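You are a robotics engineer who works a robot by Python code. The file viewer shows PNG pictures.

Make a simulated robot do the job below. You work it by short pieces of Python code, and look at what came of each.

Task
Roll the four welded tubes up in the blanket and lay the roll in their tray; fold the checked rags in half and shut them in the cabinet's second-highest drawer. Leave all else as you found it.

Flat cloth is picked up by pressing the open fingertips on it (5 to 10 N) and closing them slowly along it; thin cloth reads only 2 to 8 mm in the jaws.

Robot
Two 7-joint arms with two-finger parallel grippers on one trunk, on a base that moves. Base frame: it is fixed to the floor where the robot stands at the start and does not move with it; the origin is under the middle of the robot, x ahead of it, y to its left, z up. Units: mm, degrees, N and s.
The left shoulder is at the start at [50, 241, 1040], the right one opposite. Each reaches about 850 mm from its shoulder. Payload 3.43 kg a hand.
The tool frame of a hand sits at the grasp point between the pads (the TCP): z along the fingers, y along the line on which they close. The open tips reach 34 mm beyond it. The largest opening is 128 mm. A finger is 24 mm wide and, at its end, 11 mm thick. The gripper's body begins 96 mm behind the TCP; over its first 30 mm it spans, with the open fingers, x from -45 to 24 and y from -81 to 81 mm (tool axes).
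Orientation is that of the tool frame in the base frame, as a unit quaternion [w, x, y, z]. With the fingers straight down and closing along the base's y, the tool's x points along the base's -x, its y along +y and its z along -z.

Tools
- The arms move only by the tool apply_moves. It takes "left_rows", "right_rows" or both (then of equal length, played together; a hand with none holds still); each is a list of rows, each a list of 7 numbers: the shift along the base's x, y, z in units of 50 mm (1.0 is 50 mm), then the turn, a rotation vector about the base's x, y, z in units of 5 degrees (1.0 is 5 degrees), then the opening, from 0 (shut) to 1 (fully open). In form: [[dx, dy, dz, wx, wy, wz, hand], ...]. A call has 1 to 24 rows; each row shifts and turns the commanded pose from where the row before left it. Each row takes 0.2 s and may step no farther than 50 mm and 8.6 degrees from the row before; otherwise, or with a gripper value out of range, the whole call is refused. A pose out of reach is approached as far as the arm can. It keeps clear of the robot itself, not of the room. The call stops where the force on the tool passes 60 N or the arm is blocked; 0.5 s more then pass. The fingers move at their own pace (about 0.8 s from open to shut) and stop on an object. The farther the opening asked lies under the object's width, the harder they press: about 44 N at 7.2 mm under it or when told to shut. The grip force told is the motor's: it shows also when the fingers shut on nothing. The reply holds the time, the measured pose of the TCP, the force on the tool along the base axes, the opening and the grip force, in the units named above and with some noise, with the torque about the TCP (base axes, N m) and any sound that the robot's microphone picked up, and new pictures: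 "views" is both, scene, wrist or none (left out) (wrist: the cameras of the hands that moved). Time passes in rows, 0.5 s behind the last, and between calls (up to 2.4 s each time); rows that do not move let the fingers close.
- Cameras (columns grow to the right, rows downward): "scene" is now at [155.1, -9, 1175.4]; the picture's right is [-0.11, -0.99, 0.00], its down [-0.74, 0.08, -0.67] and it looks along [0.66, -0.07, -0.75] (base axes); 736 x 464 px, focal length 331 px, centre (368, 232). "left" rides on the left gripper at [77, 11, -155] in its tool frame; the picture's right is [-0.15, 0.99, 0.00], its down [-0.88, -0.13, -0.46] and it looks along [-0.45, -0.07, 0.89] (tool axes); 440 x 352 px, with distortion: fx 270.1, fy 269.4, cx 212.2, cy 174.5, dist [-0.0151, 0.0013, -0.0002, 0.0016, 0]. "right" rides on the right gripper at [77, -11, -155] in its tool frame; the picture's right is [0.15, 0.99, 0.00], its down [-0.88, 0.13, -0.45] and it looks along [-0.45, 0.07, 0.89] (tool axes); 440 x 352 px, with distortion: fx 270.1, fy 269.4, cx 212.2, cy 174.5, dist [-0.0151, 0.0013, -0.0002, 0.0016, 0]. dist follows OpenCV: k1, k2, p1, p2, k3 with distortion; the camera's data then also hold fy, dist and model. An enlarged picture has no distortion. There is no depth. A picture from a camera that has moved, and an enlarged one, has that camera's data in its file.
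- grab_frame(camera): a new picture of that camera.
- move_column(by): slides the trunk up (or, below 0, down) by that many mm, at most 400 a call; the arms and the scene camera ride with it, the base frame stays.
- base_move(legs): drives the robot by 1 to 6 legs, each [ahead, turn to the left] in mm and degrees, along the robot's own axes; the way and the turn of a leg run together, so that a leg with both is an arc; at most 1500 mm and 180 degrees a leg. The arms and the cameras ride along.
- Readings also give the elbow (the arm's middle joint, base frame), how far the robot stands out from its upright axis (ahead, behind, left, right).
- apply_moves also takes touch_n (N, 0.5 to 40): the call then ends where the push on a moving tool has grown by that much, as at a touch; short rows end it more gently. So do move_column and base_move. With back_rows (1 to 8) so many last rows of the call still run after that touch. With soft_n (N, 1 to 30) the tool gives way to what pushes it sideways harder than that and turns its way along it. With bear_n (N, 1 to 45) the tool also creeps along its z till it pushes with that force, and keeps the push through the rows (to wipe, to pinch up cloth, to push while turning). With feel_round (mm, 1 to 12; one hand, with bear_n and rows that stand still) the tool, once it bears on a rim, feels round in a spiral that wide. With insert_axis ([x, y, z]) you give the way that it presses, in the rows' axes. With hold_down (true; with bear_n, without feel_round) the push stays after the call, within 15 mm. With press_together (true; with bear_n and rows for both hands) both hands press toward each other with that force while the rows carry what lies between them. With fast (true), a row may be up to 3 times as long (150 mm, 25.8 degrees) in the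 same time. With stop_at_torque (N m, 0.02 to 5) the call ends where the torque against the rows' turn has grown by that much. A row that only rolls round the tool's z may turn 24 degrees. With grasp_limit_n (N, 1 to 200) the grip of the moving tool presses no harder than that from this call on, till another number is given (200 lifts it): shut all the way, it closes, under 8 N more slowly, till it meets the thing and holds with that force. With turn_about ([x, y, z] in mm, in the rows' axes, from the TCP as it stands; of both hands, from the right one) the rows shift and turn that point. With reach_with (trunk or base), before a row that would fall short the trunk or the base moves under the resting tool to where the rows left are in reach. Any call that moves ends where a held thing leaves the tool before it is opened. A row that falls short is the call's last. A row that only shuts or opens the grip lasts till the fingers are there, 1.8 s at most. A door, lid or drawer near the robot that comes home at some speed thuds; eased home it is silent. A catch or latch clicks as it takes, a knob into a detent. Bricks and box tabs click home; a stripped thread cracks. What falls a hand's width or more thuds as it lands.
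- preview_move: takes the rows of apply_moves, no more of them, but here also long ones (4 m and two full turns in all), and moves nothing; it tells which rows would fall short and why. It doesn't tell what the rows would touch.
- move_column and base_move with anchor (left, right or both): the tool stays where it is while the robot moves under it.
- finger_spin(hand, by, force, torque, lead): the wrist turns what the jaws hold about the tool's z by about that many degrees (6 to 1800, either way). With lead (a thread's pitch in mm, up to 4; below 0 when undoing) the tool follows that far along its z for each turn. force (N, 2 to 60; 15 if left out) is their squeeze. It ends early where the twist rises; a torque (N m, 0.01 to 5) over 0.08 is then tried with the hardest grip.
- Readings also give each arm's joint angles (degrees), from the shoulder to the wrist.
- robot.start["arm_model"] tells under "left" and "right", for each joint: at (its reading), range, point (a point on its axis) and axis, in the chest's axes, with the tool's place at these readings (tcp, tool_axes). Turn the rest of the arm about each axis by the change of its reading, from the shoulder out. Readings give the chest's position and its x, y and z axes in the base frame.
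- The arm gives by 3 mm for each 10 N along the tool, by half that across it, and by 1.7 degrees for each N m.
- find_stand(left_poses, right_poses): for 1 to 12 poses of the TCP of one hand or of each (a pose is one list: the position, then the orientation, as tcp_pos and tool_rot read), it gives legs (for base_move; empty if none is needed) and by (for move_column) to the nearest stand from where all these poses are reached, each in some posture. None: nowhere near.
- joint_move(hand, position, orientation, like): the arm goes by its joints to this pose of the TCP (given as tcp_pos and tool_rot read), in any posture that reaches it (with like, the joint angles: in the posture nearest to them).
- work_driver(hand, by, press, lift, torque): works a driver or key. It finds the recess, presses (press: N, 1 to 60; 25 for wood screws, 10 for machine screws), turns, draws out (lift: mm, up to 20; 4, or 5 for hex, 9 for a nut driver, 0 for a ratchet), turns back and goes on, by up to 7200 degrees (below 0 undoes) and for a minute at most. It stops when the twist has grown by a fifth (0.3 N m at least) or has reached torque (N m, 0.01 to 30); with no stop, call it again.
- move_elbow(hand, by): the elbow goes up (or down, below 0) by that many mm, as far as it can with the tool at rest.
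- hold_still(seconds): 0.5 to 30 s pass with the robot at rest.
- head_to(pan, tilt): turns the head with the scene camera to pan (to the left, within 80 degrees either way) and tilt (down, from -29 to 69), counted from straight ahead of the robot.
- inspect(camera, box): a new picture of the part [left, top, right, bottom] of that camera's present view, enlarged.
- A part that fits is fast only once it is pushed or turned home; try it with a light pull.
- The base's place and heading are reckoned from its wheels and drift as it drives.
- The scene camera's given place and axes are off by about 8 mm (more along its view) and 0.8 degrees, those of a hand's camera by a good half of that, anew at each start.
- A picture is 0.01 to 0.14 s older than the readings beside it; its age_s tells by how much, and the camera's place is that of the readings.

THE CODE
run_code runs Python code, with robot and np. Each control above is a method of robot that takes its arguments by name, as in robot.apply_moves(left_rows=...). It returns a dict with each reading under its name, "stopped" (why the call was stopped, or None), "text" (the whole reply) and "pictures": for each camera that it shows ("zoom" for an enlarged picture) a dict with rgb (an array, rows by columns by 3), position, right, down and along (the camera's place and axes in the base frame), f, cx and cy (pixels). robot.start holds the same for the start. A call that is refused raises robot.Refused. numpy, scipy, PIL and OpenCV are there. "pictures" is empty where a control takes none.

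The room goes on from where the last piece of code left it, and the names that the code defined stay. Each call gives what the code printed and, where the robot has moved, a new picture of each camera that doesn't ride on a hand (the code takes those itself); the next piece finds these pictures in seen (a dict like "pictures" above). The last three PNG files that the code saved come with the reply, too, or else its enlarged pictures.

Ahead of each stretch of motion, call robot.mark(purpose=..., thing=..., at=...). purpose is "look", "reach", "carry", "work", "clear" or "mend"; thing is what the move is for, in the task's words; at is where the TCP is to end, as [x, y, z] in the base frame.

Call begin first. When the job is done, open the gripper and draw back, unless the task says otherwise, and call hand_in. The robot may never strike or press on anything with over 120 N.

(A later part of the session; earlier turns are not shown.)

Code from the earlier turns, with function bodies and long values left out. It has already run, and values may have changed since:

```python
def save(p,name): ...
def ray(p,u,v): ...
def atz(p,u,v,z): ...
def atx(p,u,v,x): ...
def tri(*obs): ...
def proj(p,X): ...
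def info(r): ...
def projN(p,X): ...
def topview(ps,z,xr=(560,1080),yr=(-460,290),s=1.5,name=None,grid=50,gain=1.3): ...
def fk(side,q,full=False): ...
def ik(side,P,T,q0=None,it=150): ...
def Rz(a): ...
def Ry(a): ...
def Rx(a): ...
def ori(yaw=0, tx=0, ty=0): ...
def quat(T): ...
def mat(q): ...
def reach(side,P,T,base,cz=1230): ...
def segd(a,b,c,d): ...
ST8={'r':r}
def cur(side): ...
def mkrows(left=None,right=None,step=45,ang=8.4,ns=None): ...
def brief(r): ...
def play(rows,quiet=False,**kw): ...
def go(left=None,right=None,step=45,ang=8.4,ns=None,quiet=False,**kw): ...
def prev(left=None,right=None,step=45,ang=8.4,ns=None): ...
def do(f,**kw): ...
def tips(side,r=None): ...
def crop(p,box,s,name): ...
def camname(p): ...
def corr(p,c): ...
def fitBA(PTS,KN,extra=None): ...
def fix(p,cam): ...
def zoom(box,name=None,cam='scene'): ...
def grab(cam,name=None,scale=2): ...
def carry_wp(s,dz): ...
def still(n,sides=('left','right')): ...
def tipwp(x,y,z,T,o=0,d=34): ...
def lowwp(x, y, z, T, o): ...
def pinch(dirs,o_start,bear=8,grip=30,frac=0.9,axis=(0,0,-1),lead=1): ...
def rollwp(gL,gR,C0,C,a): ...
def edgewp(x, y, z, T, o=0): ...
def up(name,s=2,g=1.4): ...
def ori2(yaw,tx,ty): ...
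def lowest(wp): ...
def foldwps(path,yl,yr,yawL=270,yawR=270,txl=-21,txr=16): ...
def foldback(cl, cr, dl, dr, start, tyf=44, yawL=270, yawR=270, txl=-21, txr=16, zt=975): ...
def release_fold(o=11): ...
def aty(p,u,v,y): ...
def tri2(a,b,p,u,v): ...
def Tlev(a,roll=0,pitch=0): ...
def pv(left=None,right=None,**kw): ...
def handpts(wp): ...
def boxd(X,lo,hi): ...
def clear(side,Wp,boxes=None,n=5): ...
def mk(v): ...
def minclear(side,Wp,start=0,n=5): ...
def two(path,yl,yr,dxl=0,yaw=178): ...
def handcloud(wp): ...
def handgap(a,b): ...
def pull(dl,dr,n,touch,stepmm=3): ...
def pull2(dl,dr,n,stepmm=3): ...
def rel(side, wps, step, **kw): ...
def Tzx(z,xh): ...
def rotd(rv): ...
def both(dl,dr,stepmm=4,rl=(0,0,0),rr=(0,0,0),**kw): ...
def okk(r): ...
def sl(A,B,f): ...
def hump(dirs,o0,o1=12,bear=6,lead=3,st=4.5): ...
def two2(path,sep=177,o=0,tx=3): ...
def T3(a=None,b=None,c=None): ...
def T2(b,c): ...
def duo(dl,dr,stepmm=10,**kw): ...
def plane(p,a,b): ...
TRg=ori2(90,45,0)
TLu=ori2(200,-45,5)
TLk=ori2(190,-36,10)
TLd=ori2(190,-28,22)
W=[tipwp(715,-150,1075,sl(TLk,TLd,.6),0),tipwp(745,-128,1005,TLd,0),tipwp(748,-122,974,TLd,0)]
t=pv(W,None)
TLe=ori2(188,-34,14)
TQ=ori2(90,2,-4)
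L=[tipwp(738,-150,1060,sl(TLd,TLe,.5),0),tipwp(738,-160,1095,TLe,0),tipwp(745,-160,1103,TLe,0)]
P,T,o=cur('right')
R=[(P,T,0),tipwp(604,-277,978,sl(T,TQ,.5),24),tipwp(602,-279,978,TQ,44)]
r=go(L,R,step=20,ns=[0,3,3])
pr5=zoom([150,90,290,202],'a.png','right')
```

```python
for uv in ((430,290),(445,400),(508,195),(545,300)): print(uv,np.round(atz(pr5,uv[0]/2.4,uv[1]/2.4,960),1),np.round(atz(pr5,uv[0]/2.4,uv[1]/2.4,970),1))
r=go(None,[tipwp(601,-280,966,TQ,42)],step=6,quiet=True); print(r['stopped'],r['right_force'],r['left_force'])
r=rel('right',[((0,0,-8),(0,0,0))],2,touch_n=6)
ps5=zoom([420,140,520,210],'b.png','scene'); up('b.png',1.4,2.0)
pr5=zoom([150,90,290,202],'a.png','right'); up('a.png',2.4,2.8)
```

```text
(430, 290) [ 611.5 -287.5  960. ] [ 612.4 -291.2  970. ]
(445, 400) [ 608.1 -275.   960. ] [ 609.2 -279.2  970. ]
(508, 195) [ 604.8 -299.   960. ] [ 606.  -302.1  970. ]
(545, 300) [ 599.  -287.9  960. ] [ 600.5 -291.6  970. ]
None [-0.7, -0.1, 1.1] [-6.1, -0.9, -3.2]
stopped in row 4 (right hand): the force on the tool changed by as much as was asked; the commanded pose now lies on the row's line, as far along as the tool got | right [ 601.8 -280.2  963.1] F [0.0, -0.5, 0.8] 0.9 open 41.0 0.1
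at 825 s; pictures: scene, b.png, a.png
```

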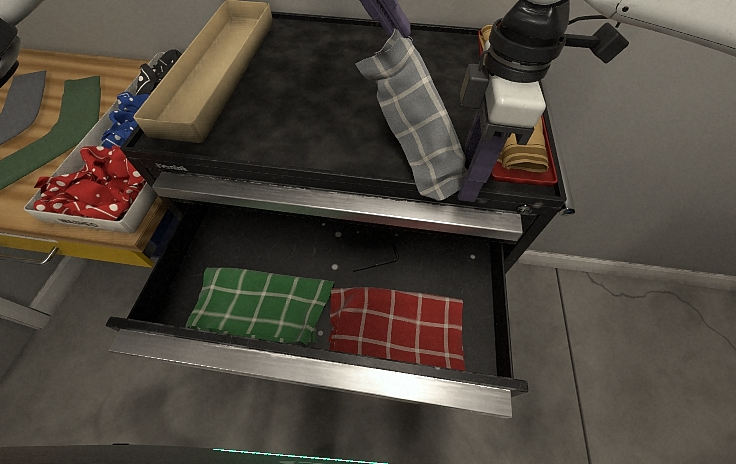

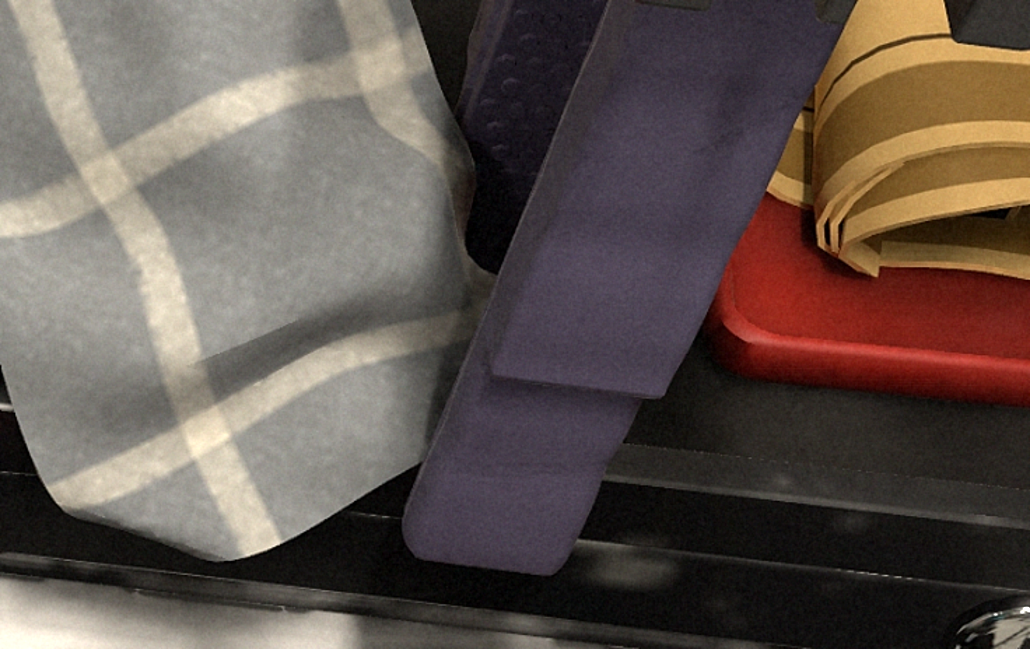

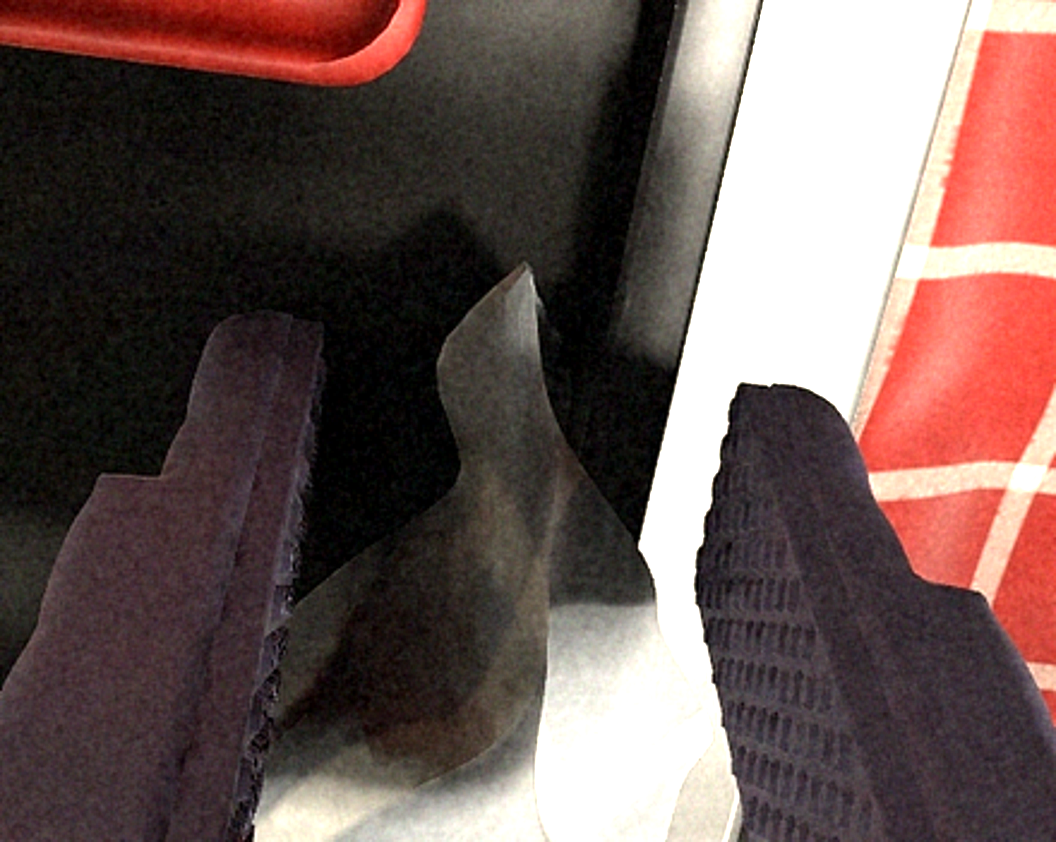

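```python
rowsR=[];rowsL=[]
ops=[36,30,25,21,17,13,9,0,0,0]; dx=[-1,-1.5,-1.5,-1.5,-1.5,-1.5,-1.5,-1,0,0]; dz=[-.5,-.5,-.5,-.5,-.5,-.5,0,0,0,0]
for o,a,b in zip(ops,dx,dz):
    rowsR.append([a/50,0.2/50,b/50,0,0,0,o/128]); rowsL.append([1.0/50,0.5/50,0.5/50,0,0,0,0])
print(robot.preview_move(left_rows=rowsL,right_rows=rowsR)['text'])
r=play({'left':rowsL,'right':rowsR},grasp_limit_n=200)
P,T,o=cur('right'); print(np.round(P+34*T[:,2],1))
ps5=zoom([420,140,520,210],'b.png','scene'); up('b.png',1.4,2.0)
pr5=zoom([175,110,265,182],'a.png','right'); up('a.png',2.4,3.2)
```

```text
every row is in reach
t=827.7 stop=None
 L P=[740.7, -144.5, 1129.1] z=[ 0.17 -0.56 -0.81] x=[0.99 0.09 0.14] F=[-12.6, -7.4, -9.1] open=2.9 grip=44.3 q=[89, 14, -67, 53, -82, 79, 37]
 R P=[596.3, -280.9, 998.1] z=[-0.05  0.03 -1.  ] x=[-0.02 -1.   -0.03] F=[7.7, -0.3, 5.1] open=12.8 grip=40.5 q=[89, 30, -89, 91, 93, -90, -24]
 base [115.3, -187.5, 2.9] chest z 1232
 >> left joints allow a turn about the tool's z of: [210.0, -130.0]
 >> right joints allow a turn about the tool's z of: [200.0, -140.0]
 >> stops so far: 5, the hardest at 62 N
[ 594.6 -279.8  964.2]
at 828 s; pictures: scene, b.png, a.png
```

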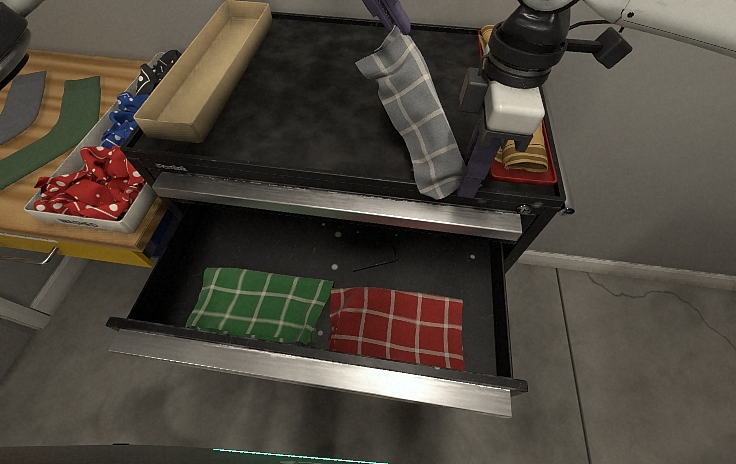

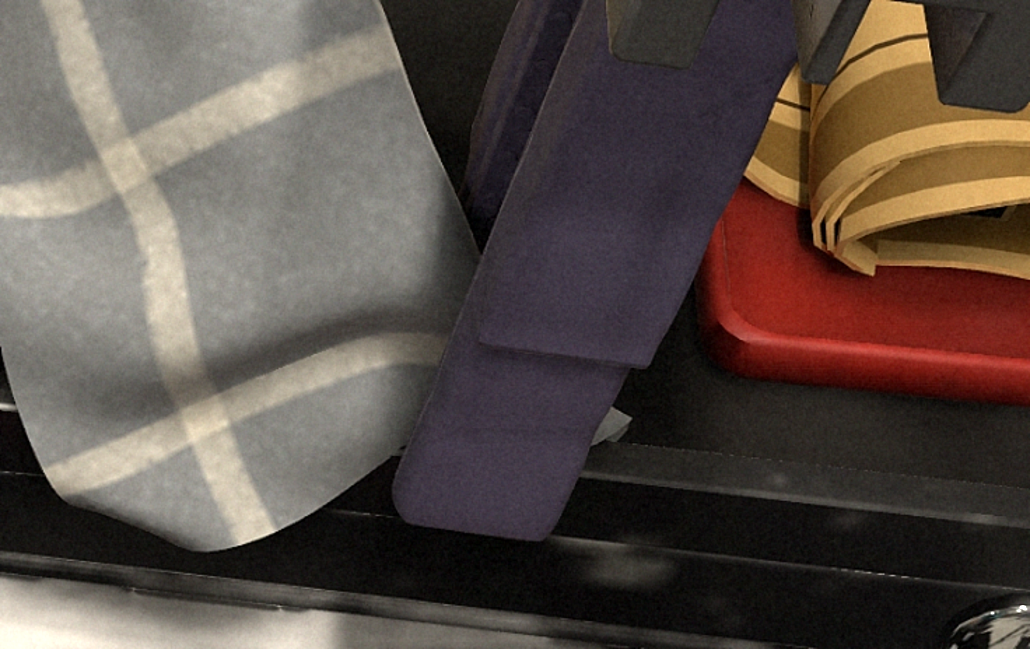

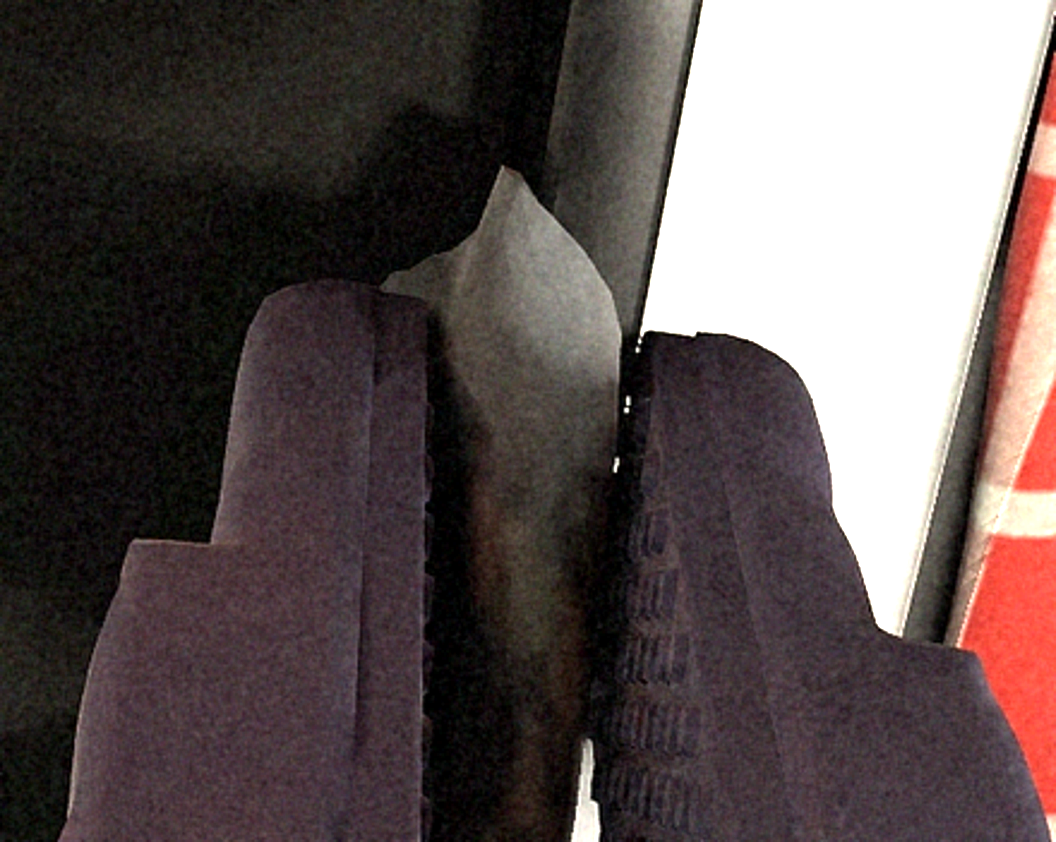

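```python
r=duo((3,1,1),(-16,0,-6),3); print(r['right_grasp_force'])
if r['stopped'] is None and np.linalg.norm(r['right_force'])<42:
    r=duo((0,0,0),(-float((53-np.linalg.norm(r['right_force']))*0.55),0,-1),3); print(r['right_grasp_force'])
ps5=zoom([420,140,520,210],'b.png','scene'); up('b.png',1.4,2.0)
pr5=zoom([175,110,265,182],'a.png','right'); up('a.png',2.4,3.2)
```

```text
None
  left [ 750.1 -163.4 1100.1] F [-16.5, -8.5, -8.9] 20.6 open 2.9 z [ 0.159 -0.56  -0.813]
  right [ 594.5 -279.8  964.3] F [32.3, -0.9, 11.7] 34.4 open 12.2 z [-0.008  0.042 -0.999]
38.2
None
  left [ 751.8 -163.4 1098.4] F [-17.8, -9.0, -9.5] 22.1 open 2.9 z [ 0.155 -0.56  -0.814]
  right [ 594.3 -279.7  963.9] F [53.0, 0.0, 7.9] 53.6 open 12.1 z [ 0.022  0.049 -0.999]
37.7
at 830 s; pictures: scene, b.png, a.png
```

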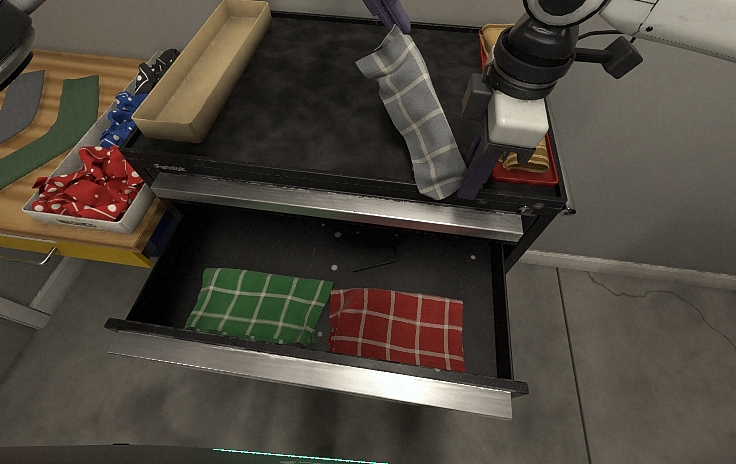

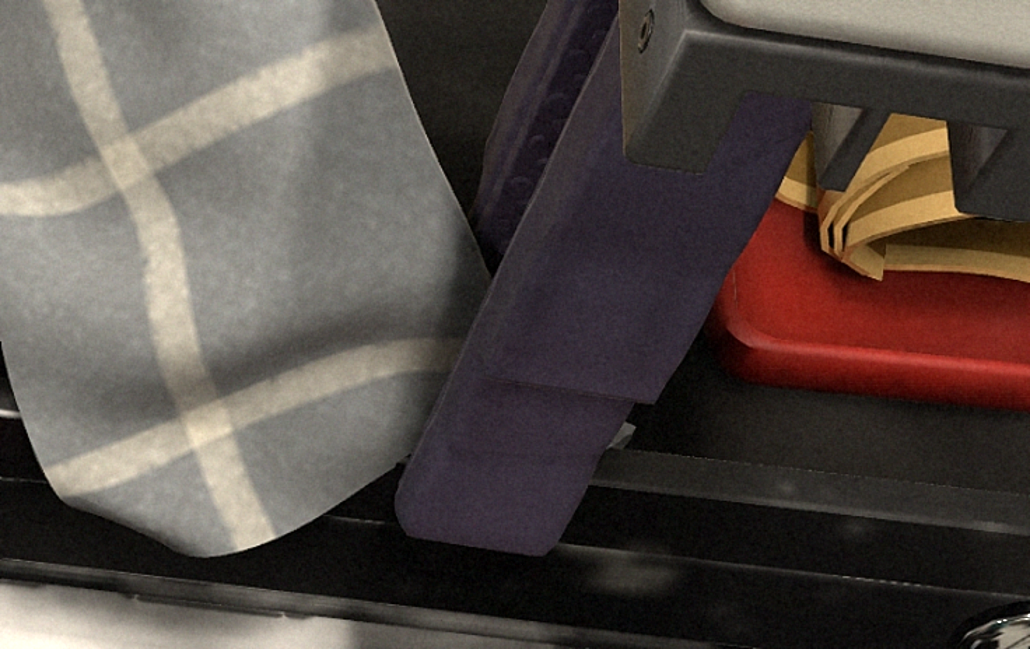

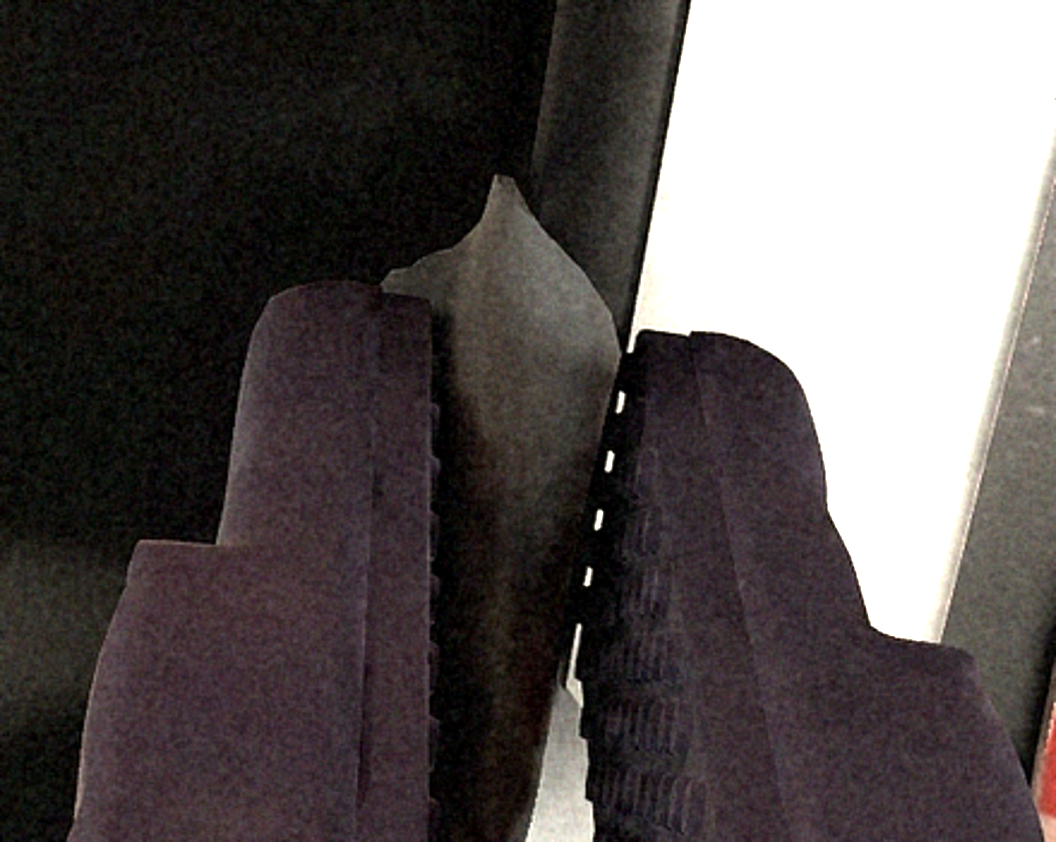

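```python
r=duo((-4,-2,-3),(32,0,9),8)
P,T,o=cur('right')
L=[tipwp(735,-165,1108,TLe,0),tipwp(680,-190,1160,sl(TLe,TLu,.5),0),tipwp(614,-238,1188,TLu,0)]
R=[tipwp(600,-280,967,TQ,40),tipwp(602,-300,1005,ori2(90,22,-2),48),tipwp(604,-318,1040,TRg,50)]
print(pv(L,R),[handgap(a,b) for a,b in zip(L,R)])
r=go(L,R,step=25,ns=[3,0,0])
pr5=zoom([195,70,275,134],'a.png','right'); up('a.png',2.4,2.6)
pl5=zoom([105,98,175,154],'c.png','left'); up('c.png',2.4,3.2)
ps5=zoom([440,165,500,210],'b.png','scene'); up('b.png',1.4,2.2)
```

```text
None
  left [ 745.8 -163.3 1101.2] F [-11.4, -6.3, -8.1] 15.3 open 2.9 z [ 0.174 -0.558 -0.812]
  right [ 594.5 -279.8  963.5] F [-3.6, -1.4, 0.5] 3.9 open 12.8 z [-0.058  0.042 -0.997]
every row is in reach [64, 69, 90]
t=835.2 stop=None
 L P=[619.0, -209.2, 1211.6] z=[ 0.09 -0.69 -0.72] x=[ 0.95  0.27 -0.14] F=[0.1, -0.7, -17.1] open=3.1 grip=43.9 q=[90, 21, -62, 83, -75, 76, 79]
 R P=[605.5, -340.1, 1062.3] z=[-0.02  0.7  -0.71] x=[ 0.02 -0.71 -0.7 ] F=[2.0, 0.6, 0.1] open=50.8 grip=0.1 q=[74, 59, -69, 95, 119, -72, -57]
 base [115.3, -187.5, 2.9] chest z 1232
 >> left joints allow a turn about the tool's z of: [250.0, -140.0]
 >> right joints allow a turn about the tool's z of: [240.0, -120.0]
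 >> stops so far: 5, the hardest at 62 N
at 835 s; pictures: scene, a.png, c.png, b.png
```

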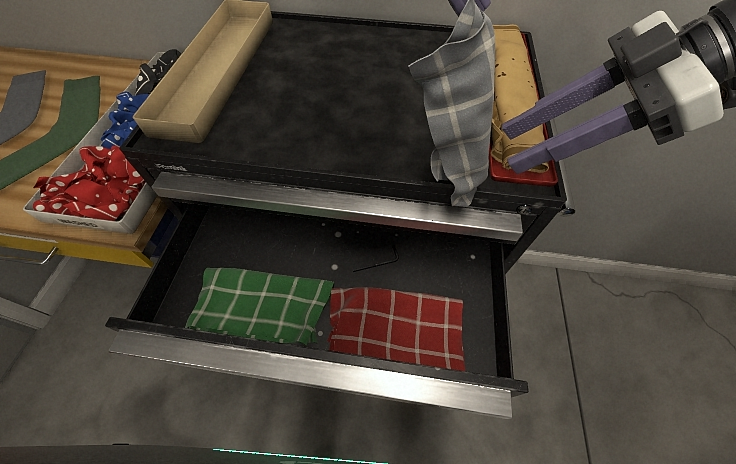

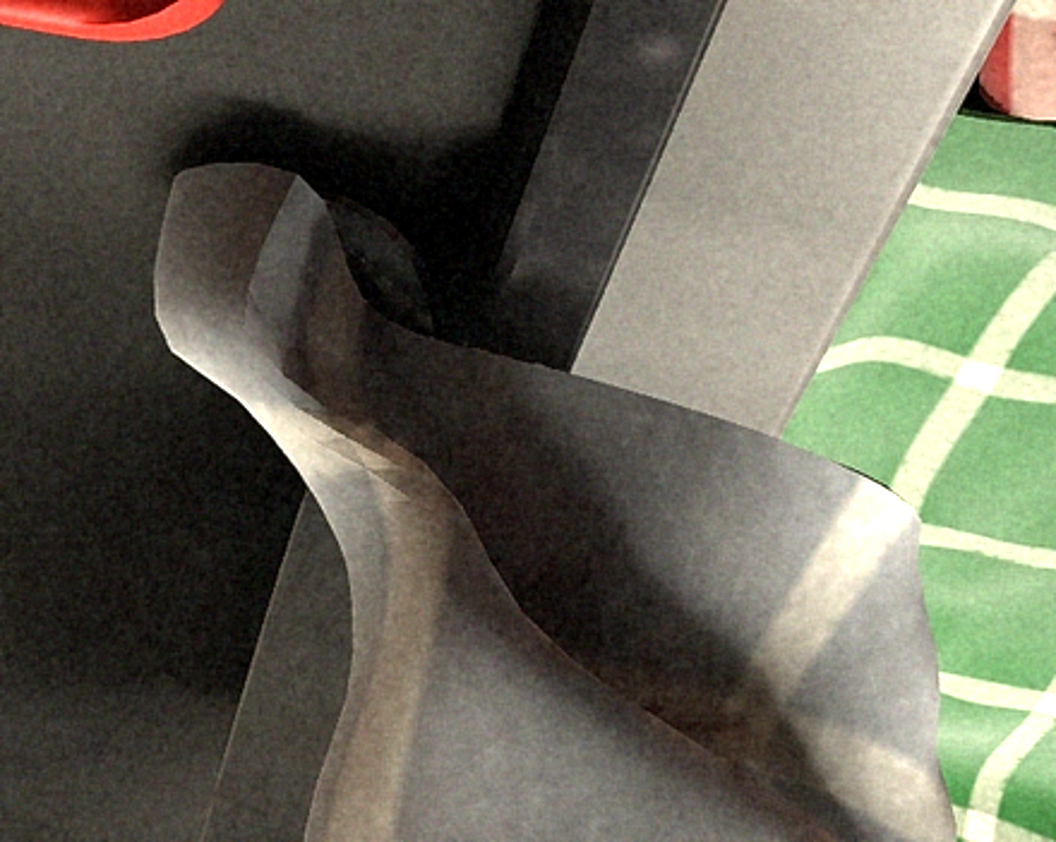

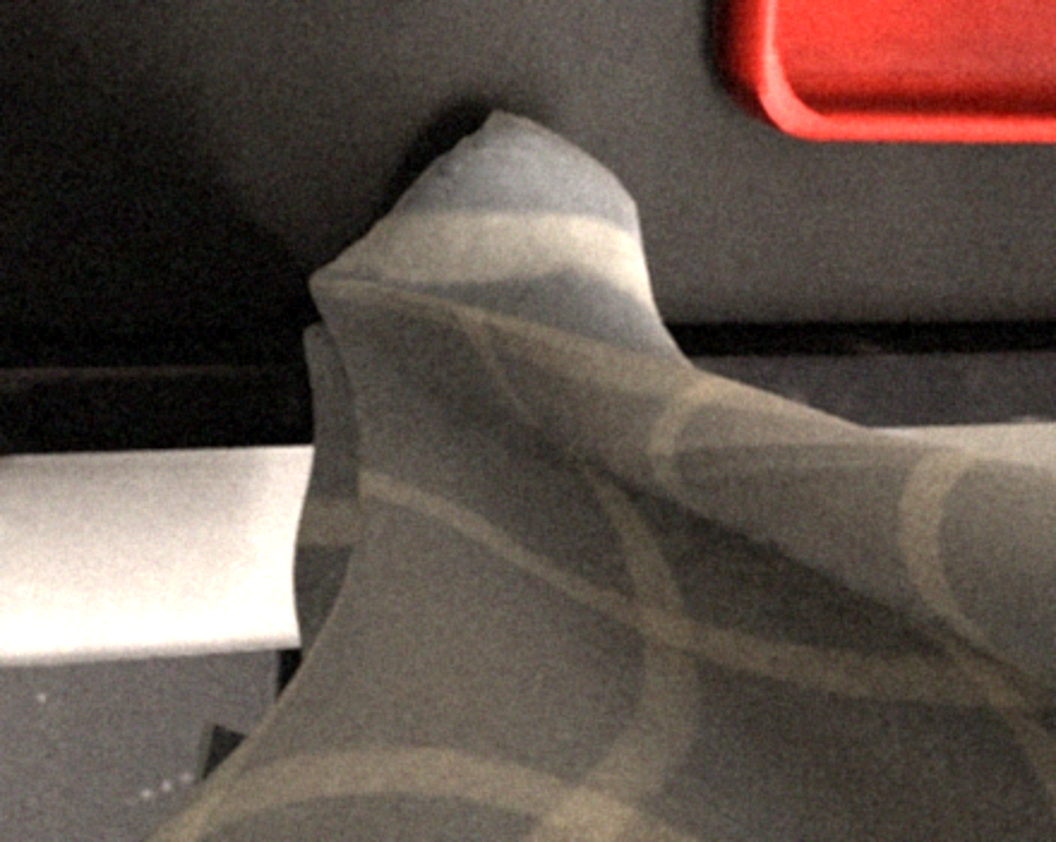

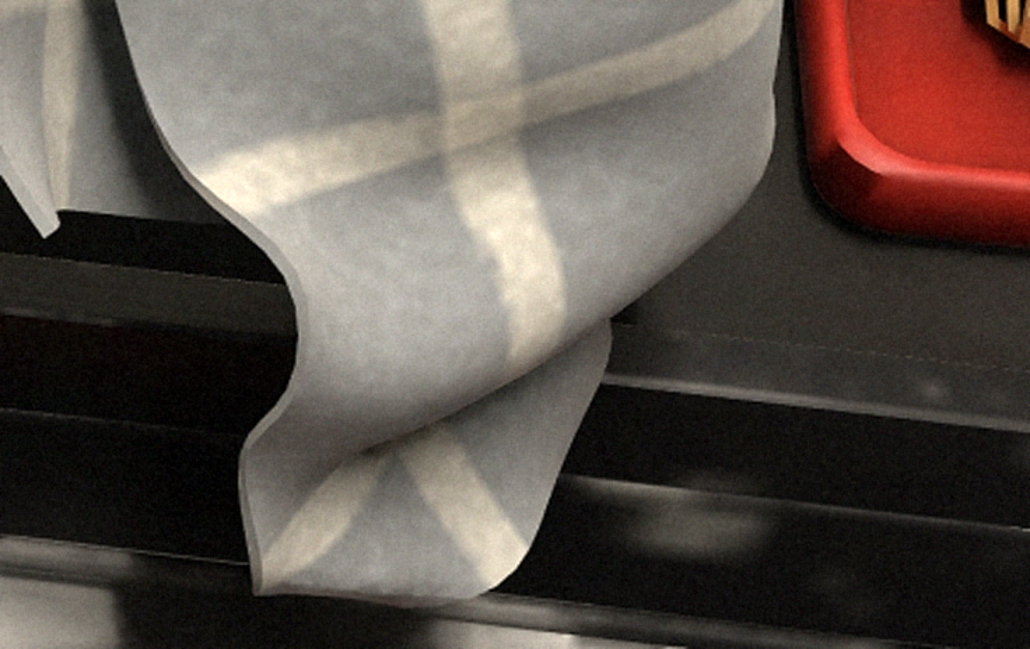

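```python
print('S',atz(pl5,312/2.4,280/2.4,960),'rim',atz(pl5,312/2.4,333/2.4,960))
PL,TL,_=cur('left')
L=[tipwp(612,-250,1187,ori2(245,-30,5),0),tipwp(610,-258,1187,ori2(290,-24,5),0),tipwp(610,-258,1187,ori2(328,-24,5),0)]
R=[tipwp(604,-350,1062,TRg,50),tipwp(604,-365,1070,TRg,50),tipwp(604,-365,1070,TRg,50)]
t=pv(L,R); print(t,[handgap(a,b) for a,b in zip(L,R)])
```

```text
S [ 602.521 -277.078  960.   ] rim [ 597.391 -277.175  960.   ]
every row is in reach [111, 121, 115]
at 835 s; pictures: scene
```

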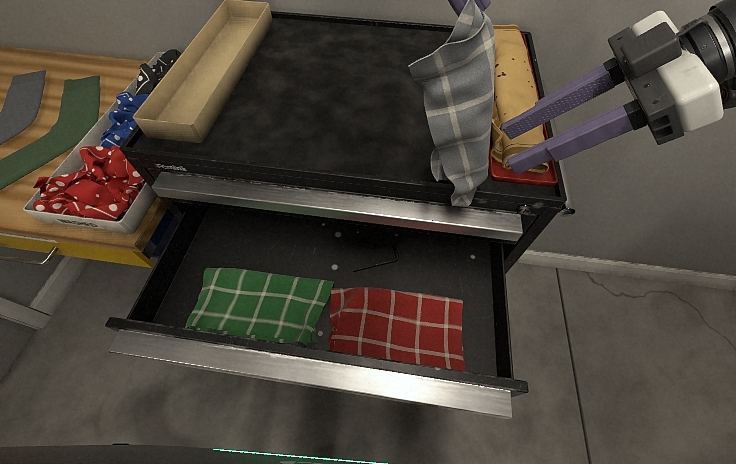

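```python
L=[tipwp(612,-250,1184,ori2(245,-30,5),0),tipwp(610,-258,1184,ori2(290,-24,5),0),tipwp(610,-258,1184,ori2(328,-24,5),0)]
r=go(L,R,step=25)
pr5=grab('right','a.png',2); up('a.png',1.2,2.4)
pl5=grab('left','c.png',2); up('c.png',1.2,2.6)
ps5=zoom([400,20,600,225],'b.png','scene'); up('b.png',1.6,2.0)
```

```text
t=839.8 stop=None
 L P=[606.4, -243.0, 1220.2] z=[ 0.09 -0.4  -0.91] x=[-0.82  0.49 -0.29] F=[-1.1, -0.1, -12.5] open=2.7 grip=44.1 q=[147, -9, -146, 69, 8, 61, 172]
 R P=[604.9, -389.5, 1093.6] z=[ 0.01  0.71 -0.71] x=[ 0.   -0.71 -0.71] F=[-1.2, 1.5, 0.3] open=50.8 grip=0.1 q=[77, 64, -68, 92, 124, -77, -61]
 base [115.3, -187.5, 2.9] chest z 1232
 >> left joints allow a turn about the tool's z of: [360.0, 0.0]
 >> right joints allow a turn about the tool's z of: [240.0, -110.0]
 >> stops so far: 5, the hardest at 62 N
at 841 s; pictures: scene, a.png, c.png, b.png
```

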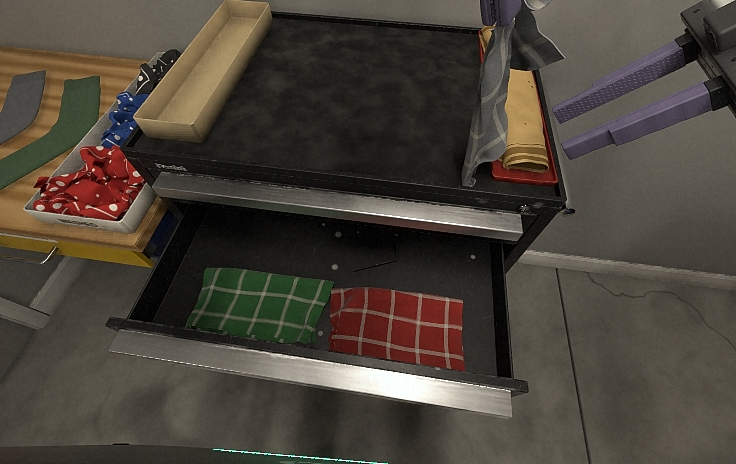

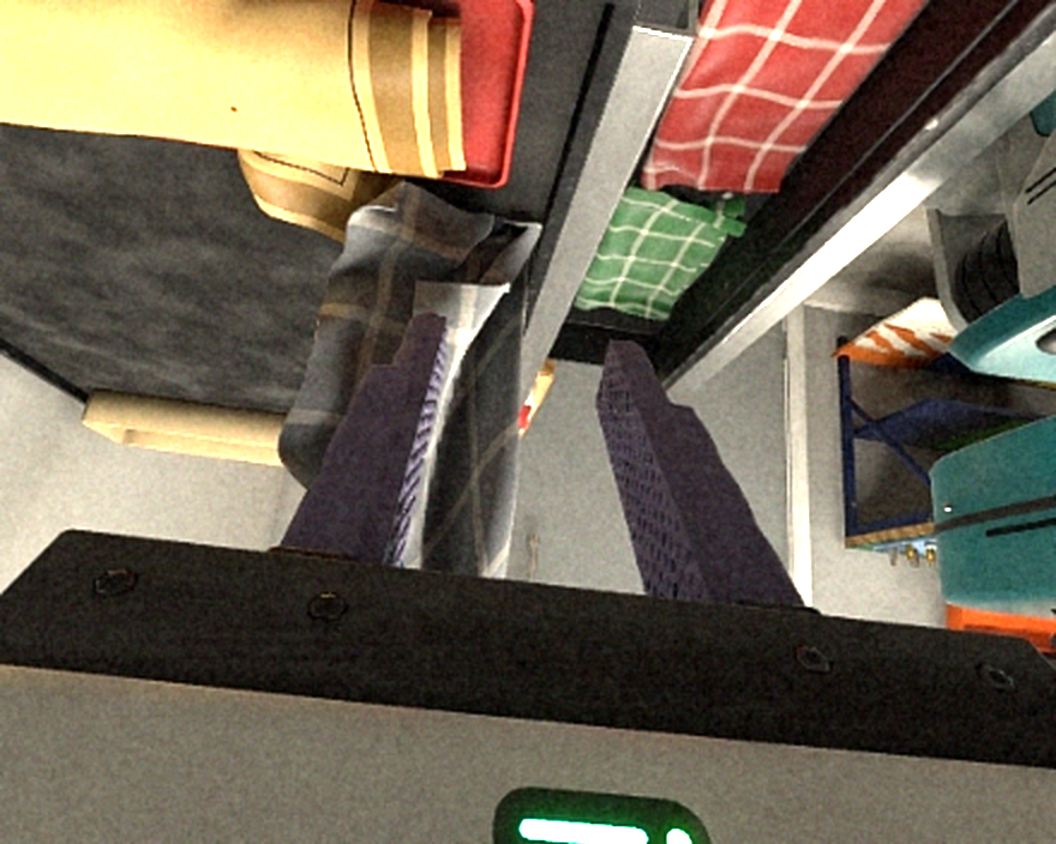

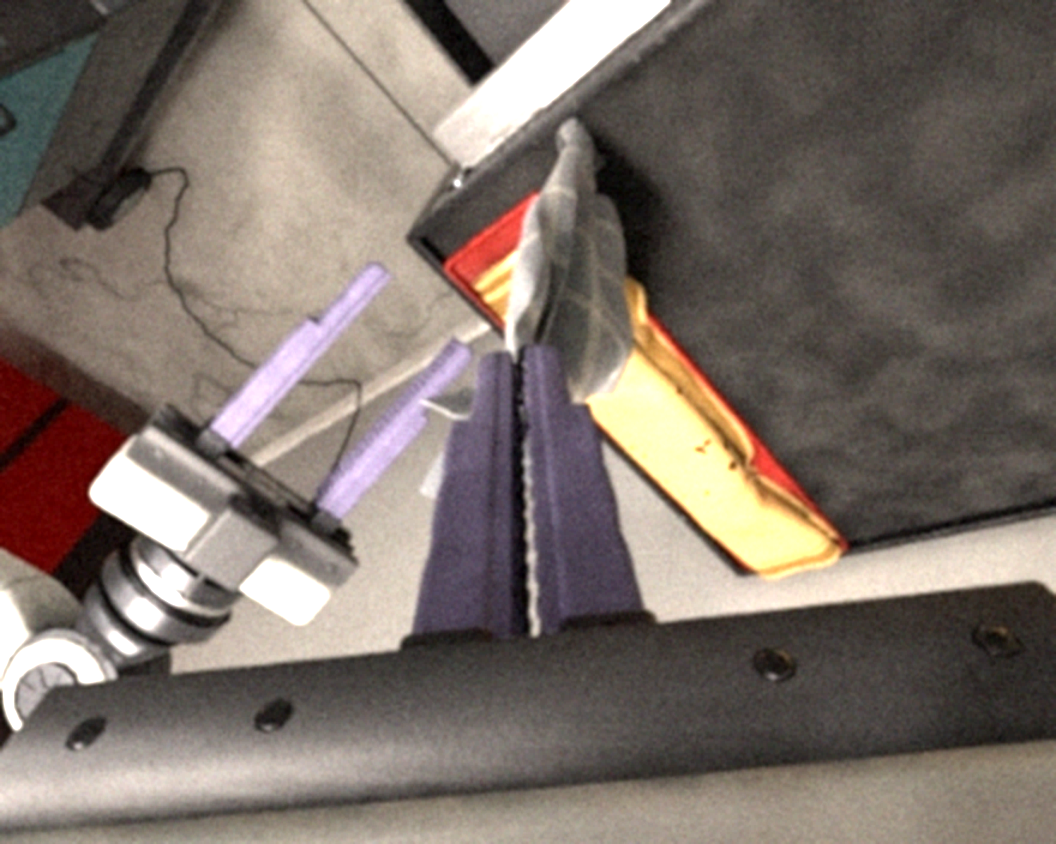

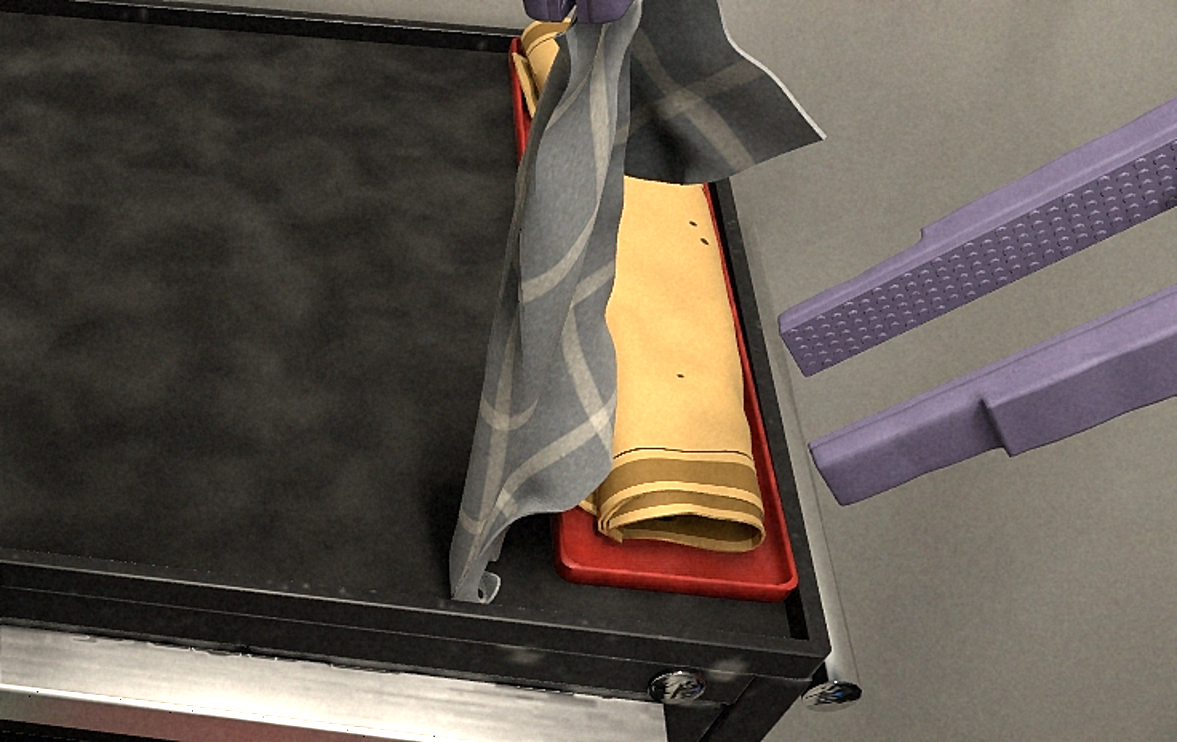

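```python
pr5=zoom([165,65,245,129],'a.png','right'); up('a.png',2.4,2.8)
pl5=zoom([210,30,270,78],'c.png','left'); up('c.png',2.4,3.2)
ps5=zoom([455,160,505,198],'b.png','scene'); up('b.png',1.4,2.4)
print(ST8['r']['left_elbow'])
```

```text
[331.0, 7.0, 1479.0]
at 841 s; pictures: a.png, c.png, b.png
```

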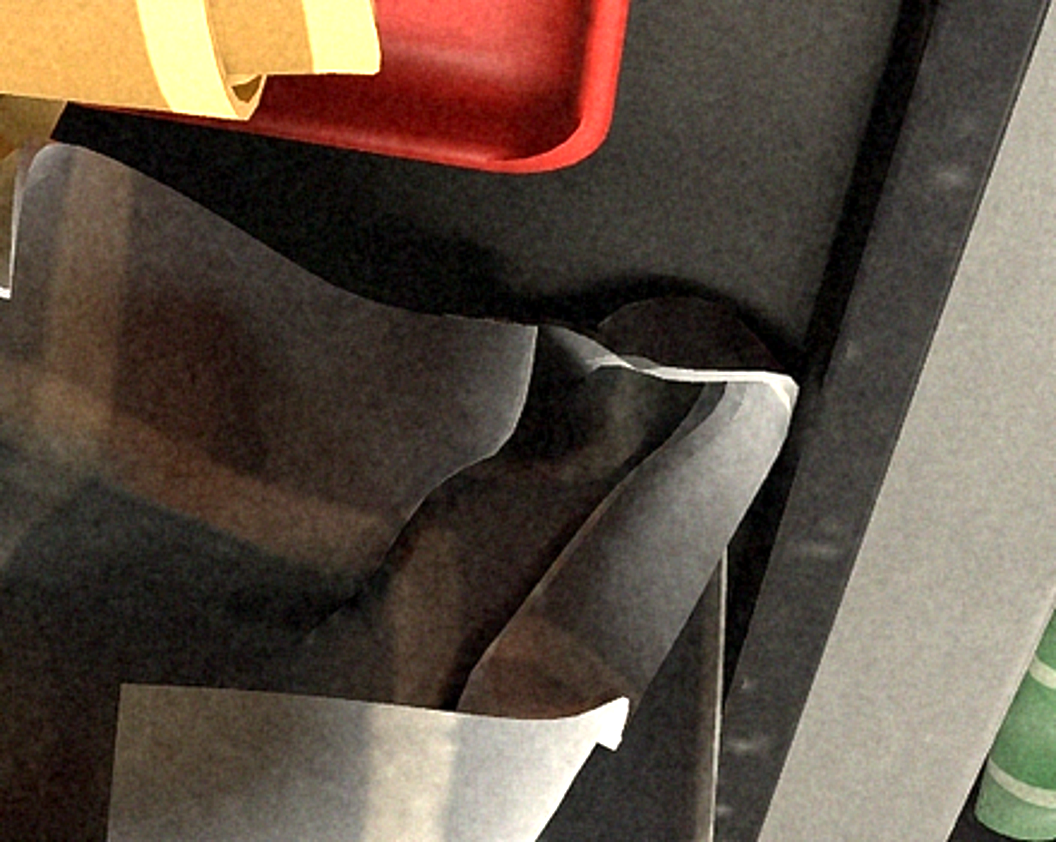

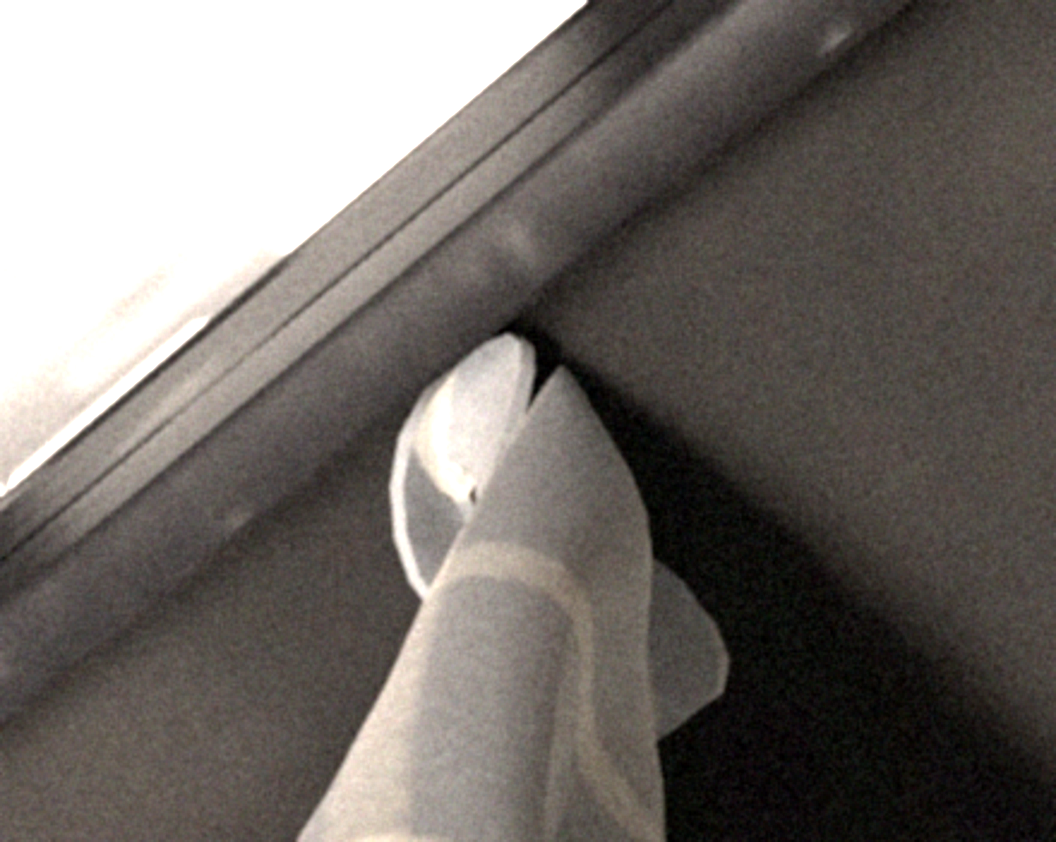

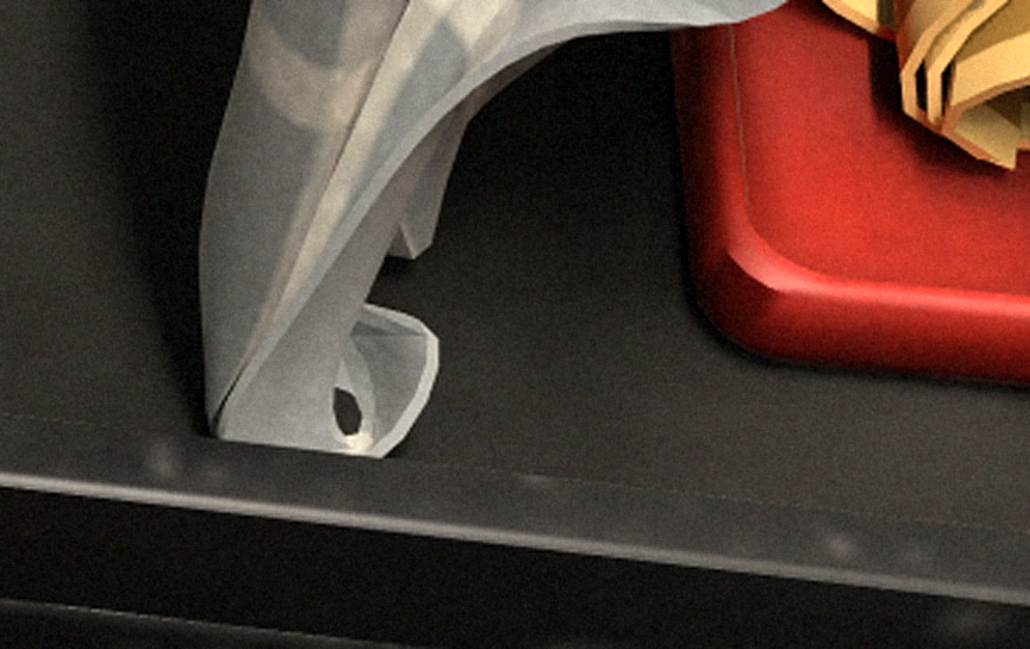

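```python
print('tipA',atz(pl5,562/2.4,366/2.4,960),'tipB',atz(pl5,515/2.4,335/2.4,960),atz(pl5,515/2.4,335/2.4,966),'rim',atz(pl5,520/2.4,312/2.4,970),pl5['position'])
print('hole',tri((pl5,472/2.4,495/2.4),(ps5,346/1.4,412/1.4)))
print('kink',tri((pl5,505/2.4,338/2.4),(pr5,792/2.4,388/2.4)),atz(pr5,792/2.4,388/2.4,962))
print('curl',tri((ps5,435/1.4,345/1.4),(pl5,400/2.4,520/2.4)))
ps6=zoom([440,60,560,200],'b.png','scene'); up('b.png',1.7,2.2)
pr6=zoom([100,60,260,250],'a.png','right'); up('a.png',2.6,2.8)
pl6=zoom([190,35,290,165],'c.png','left'); up('c.png',2.6,2.6)
```

```text
tipA [ 605.413 -278.931  960.   ] tipB [ 601.236 -280.326  960.   ] [ 600.07  -278.007  966.   ] rim [ 598.22  -275.058  970.   ] [ 528.151 -134.945 1336.065]
hole (array([ 608.004, -288.663,  961.157]), [1.9, 1.9])
kink (array([ 599.683, -280.904,  960.815]), [1.1, 1.1]) [ 598.791 -282.997  962.   ]
curl (array([ 603.447, -290.571,  974.817]), [0.2, 0.2])
at 841 s; pictures: b.png, a.png, c.png
```

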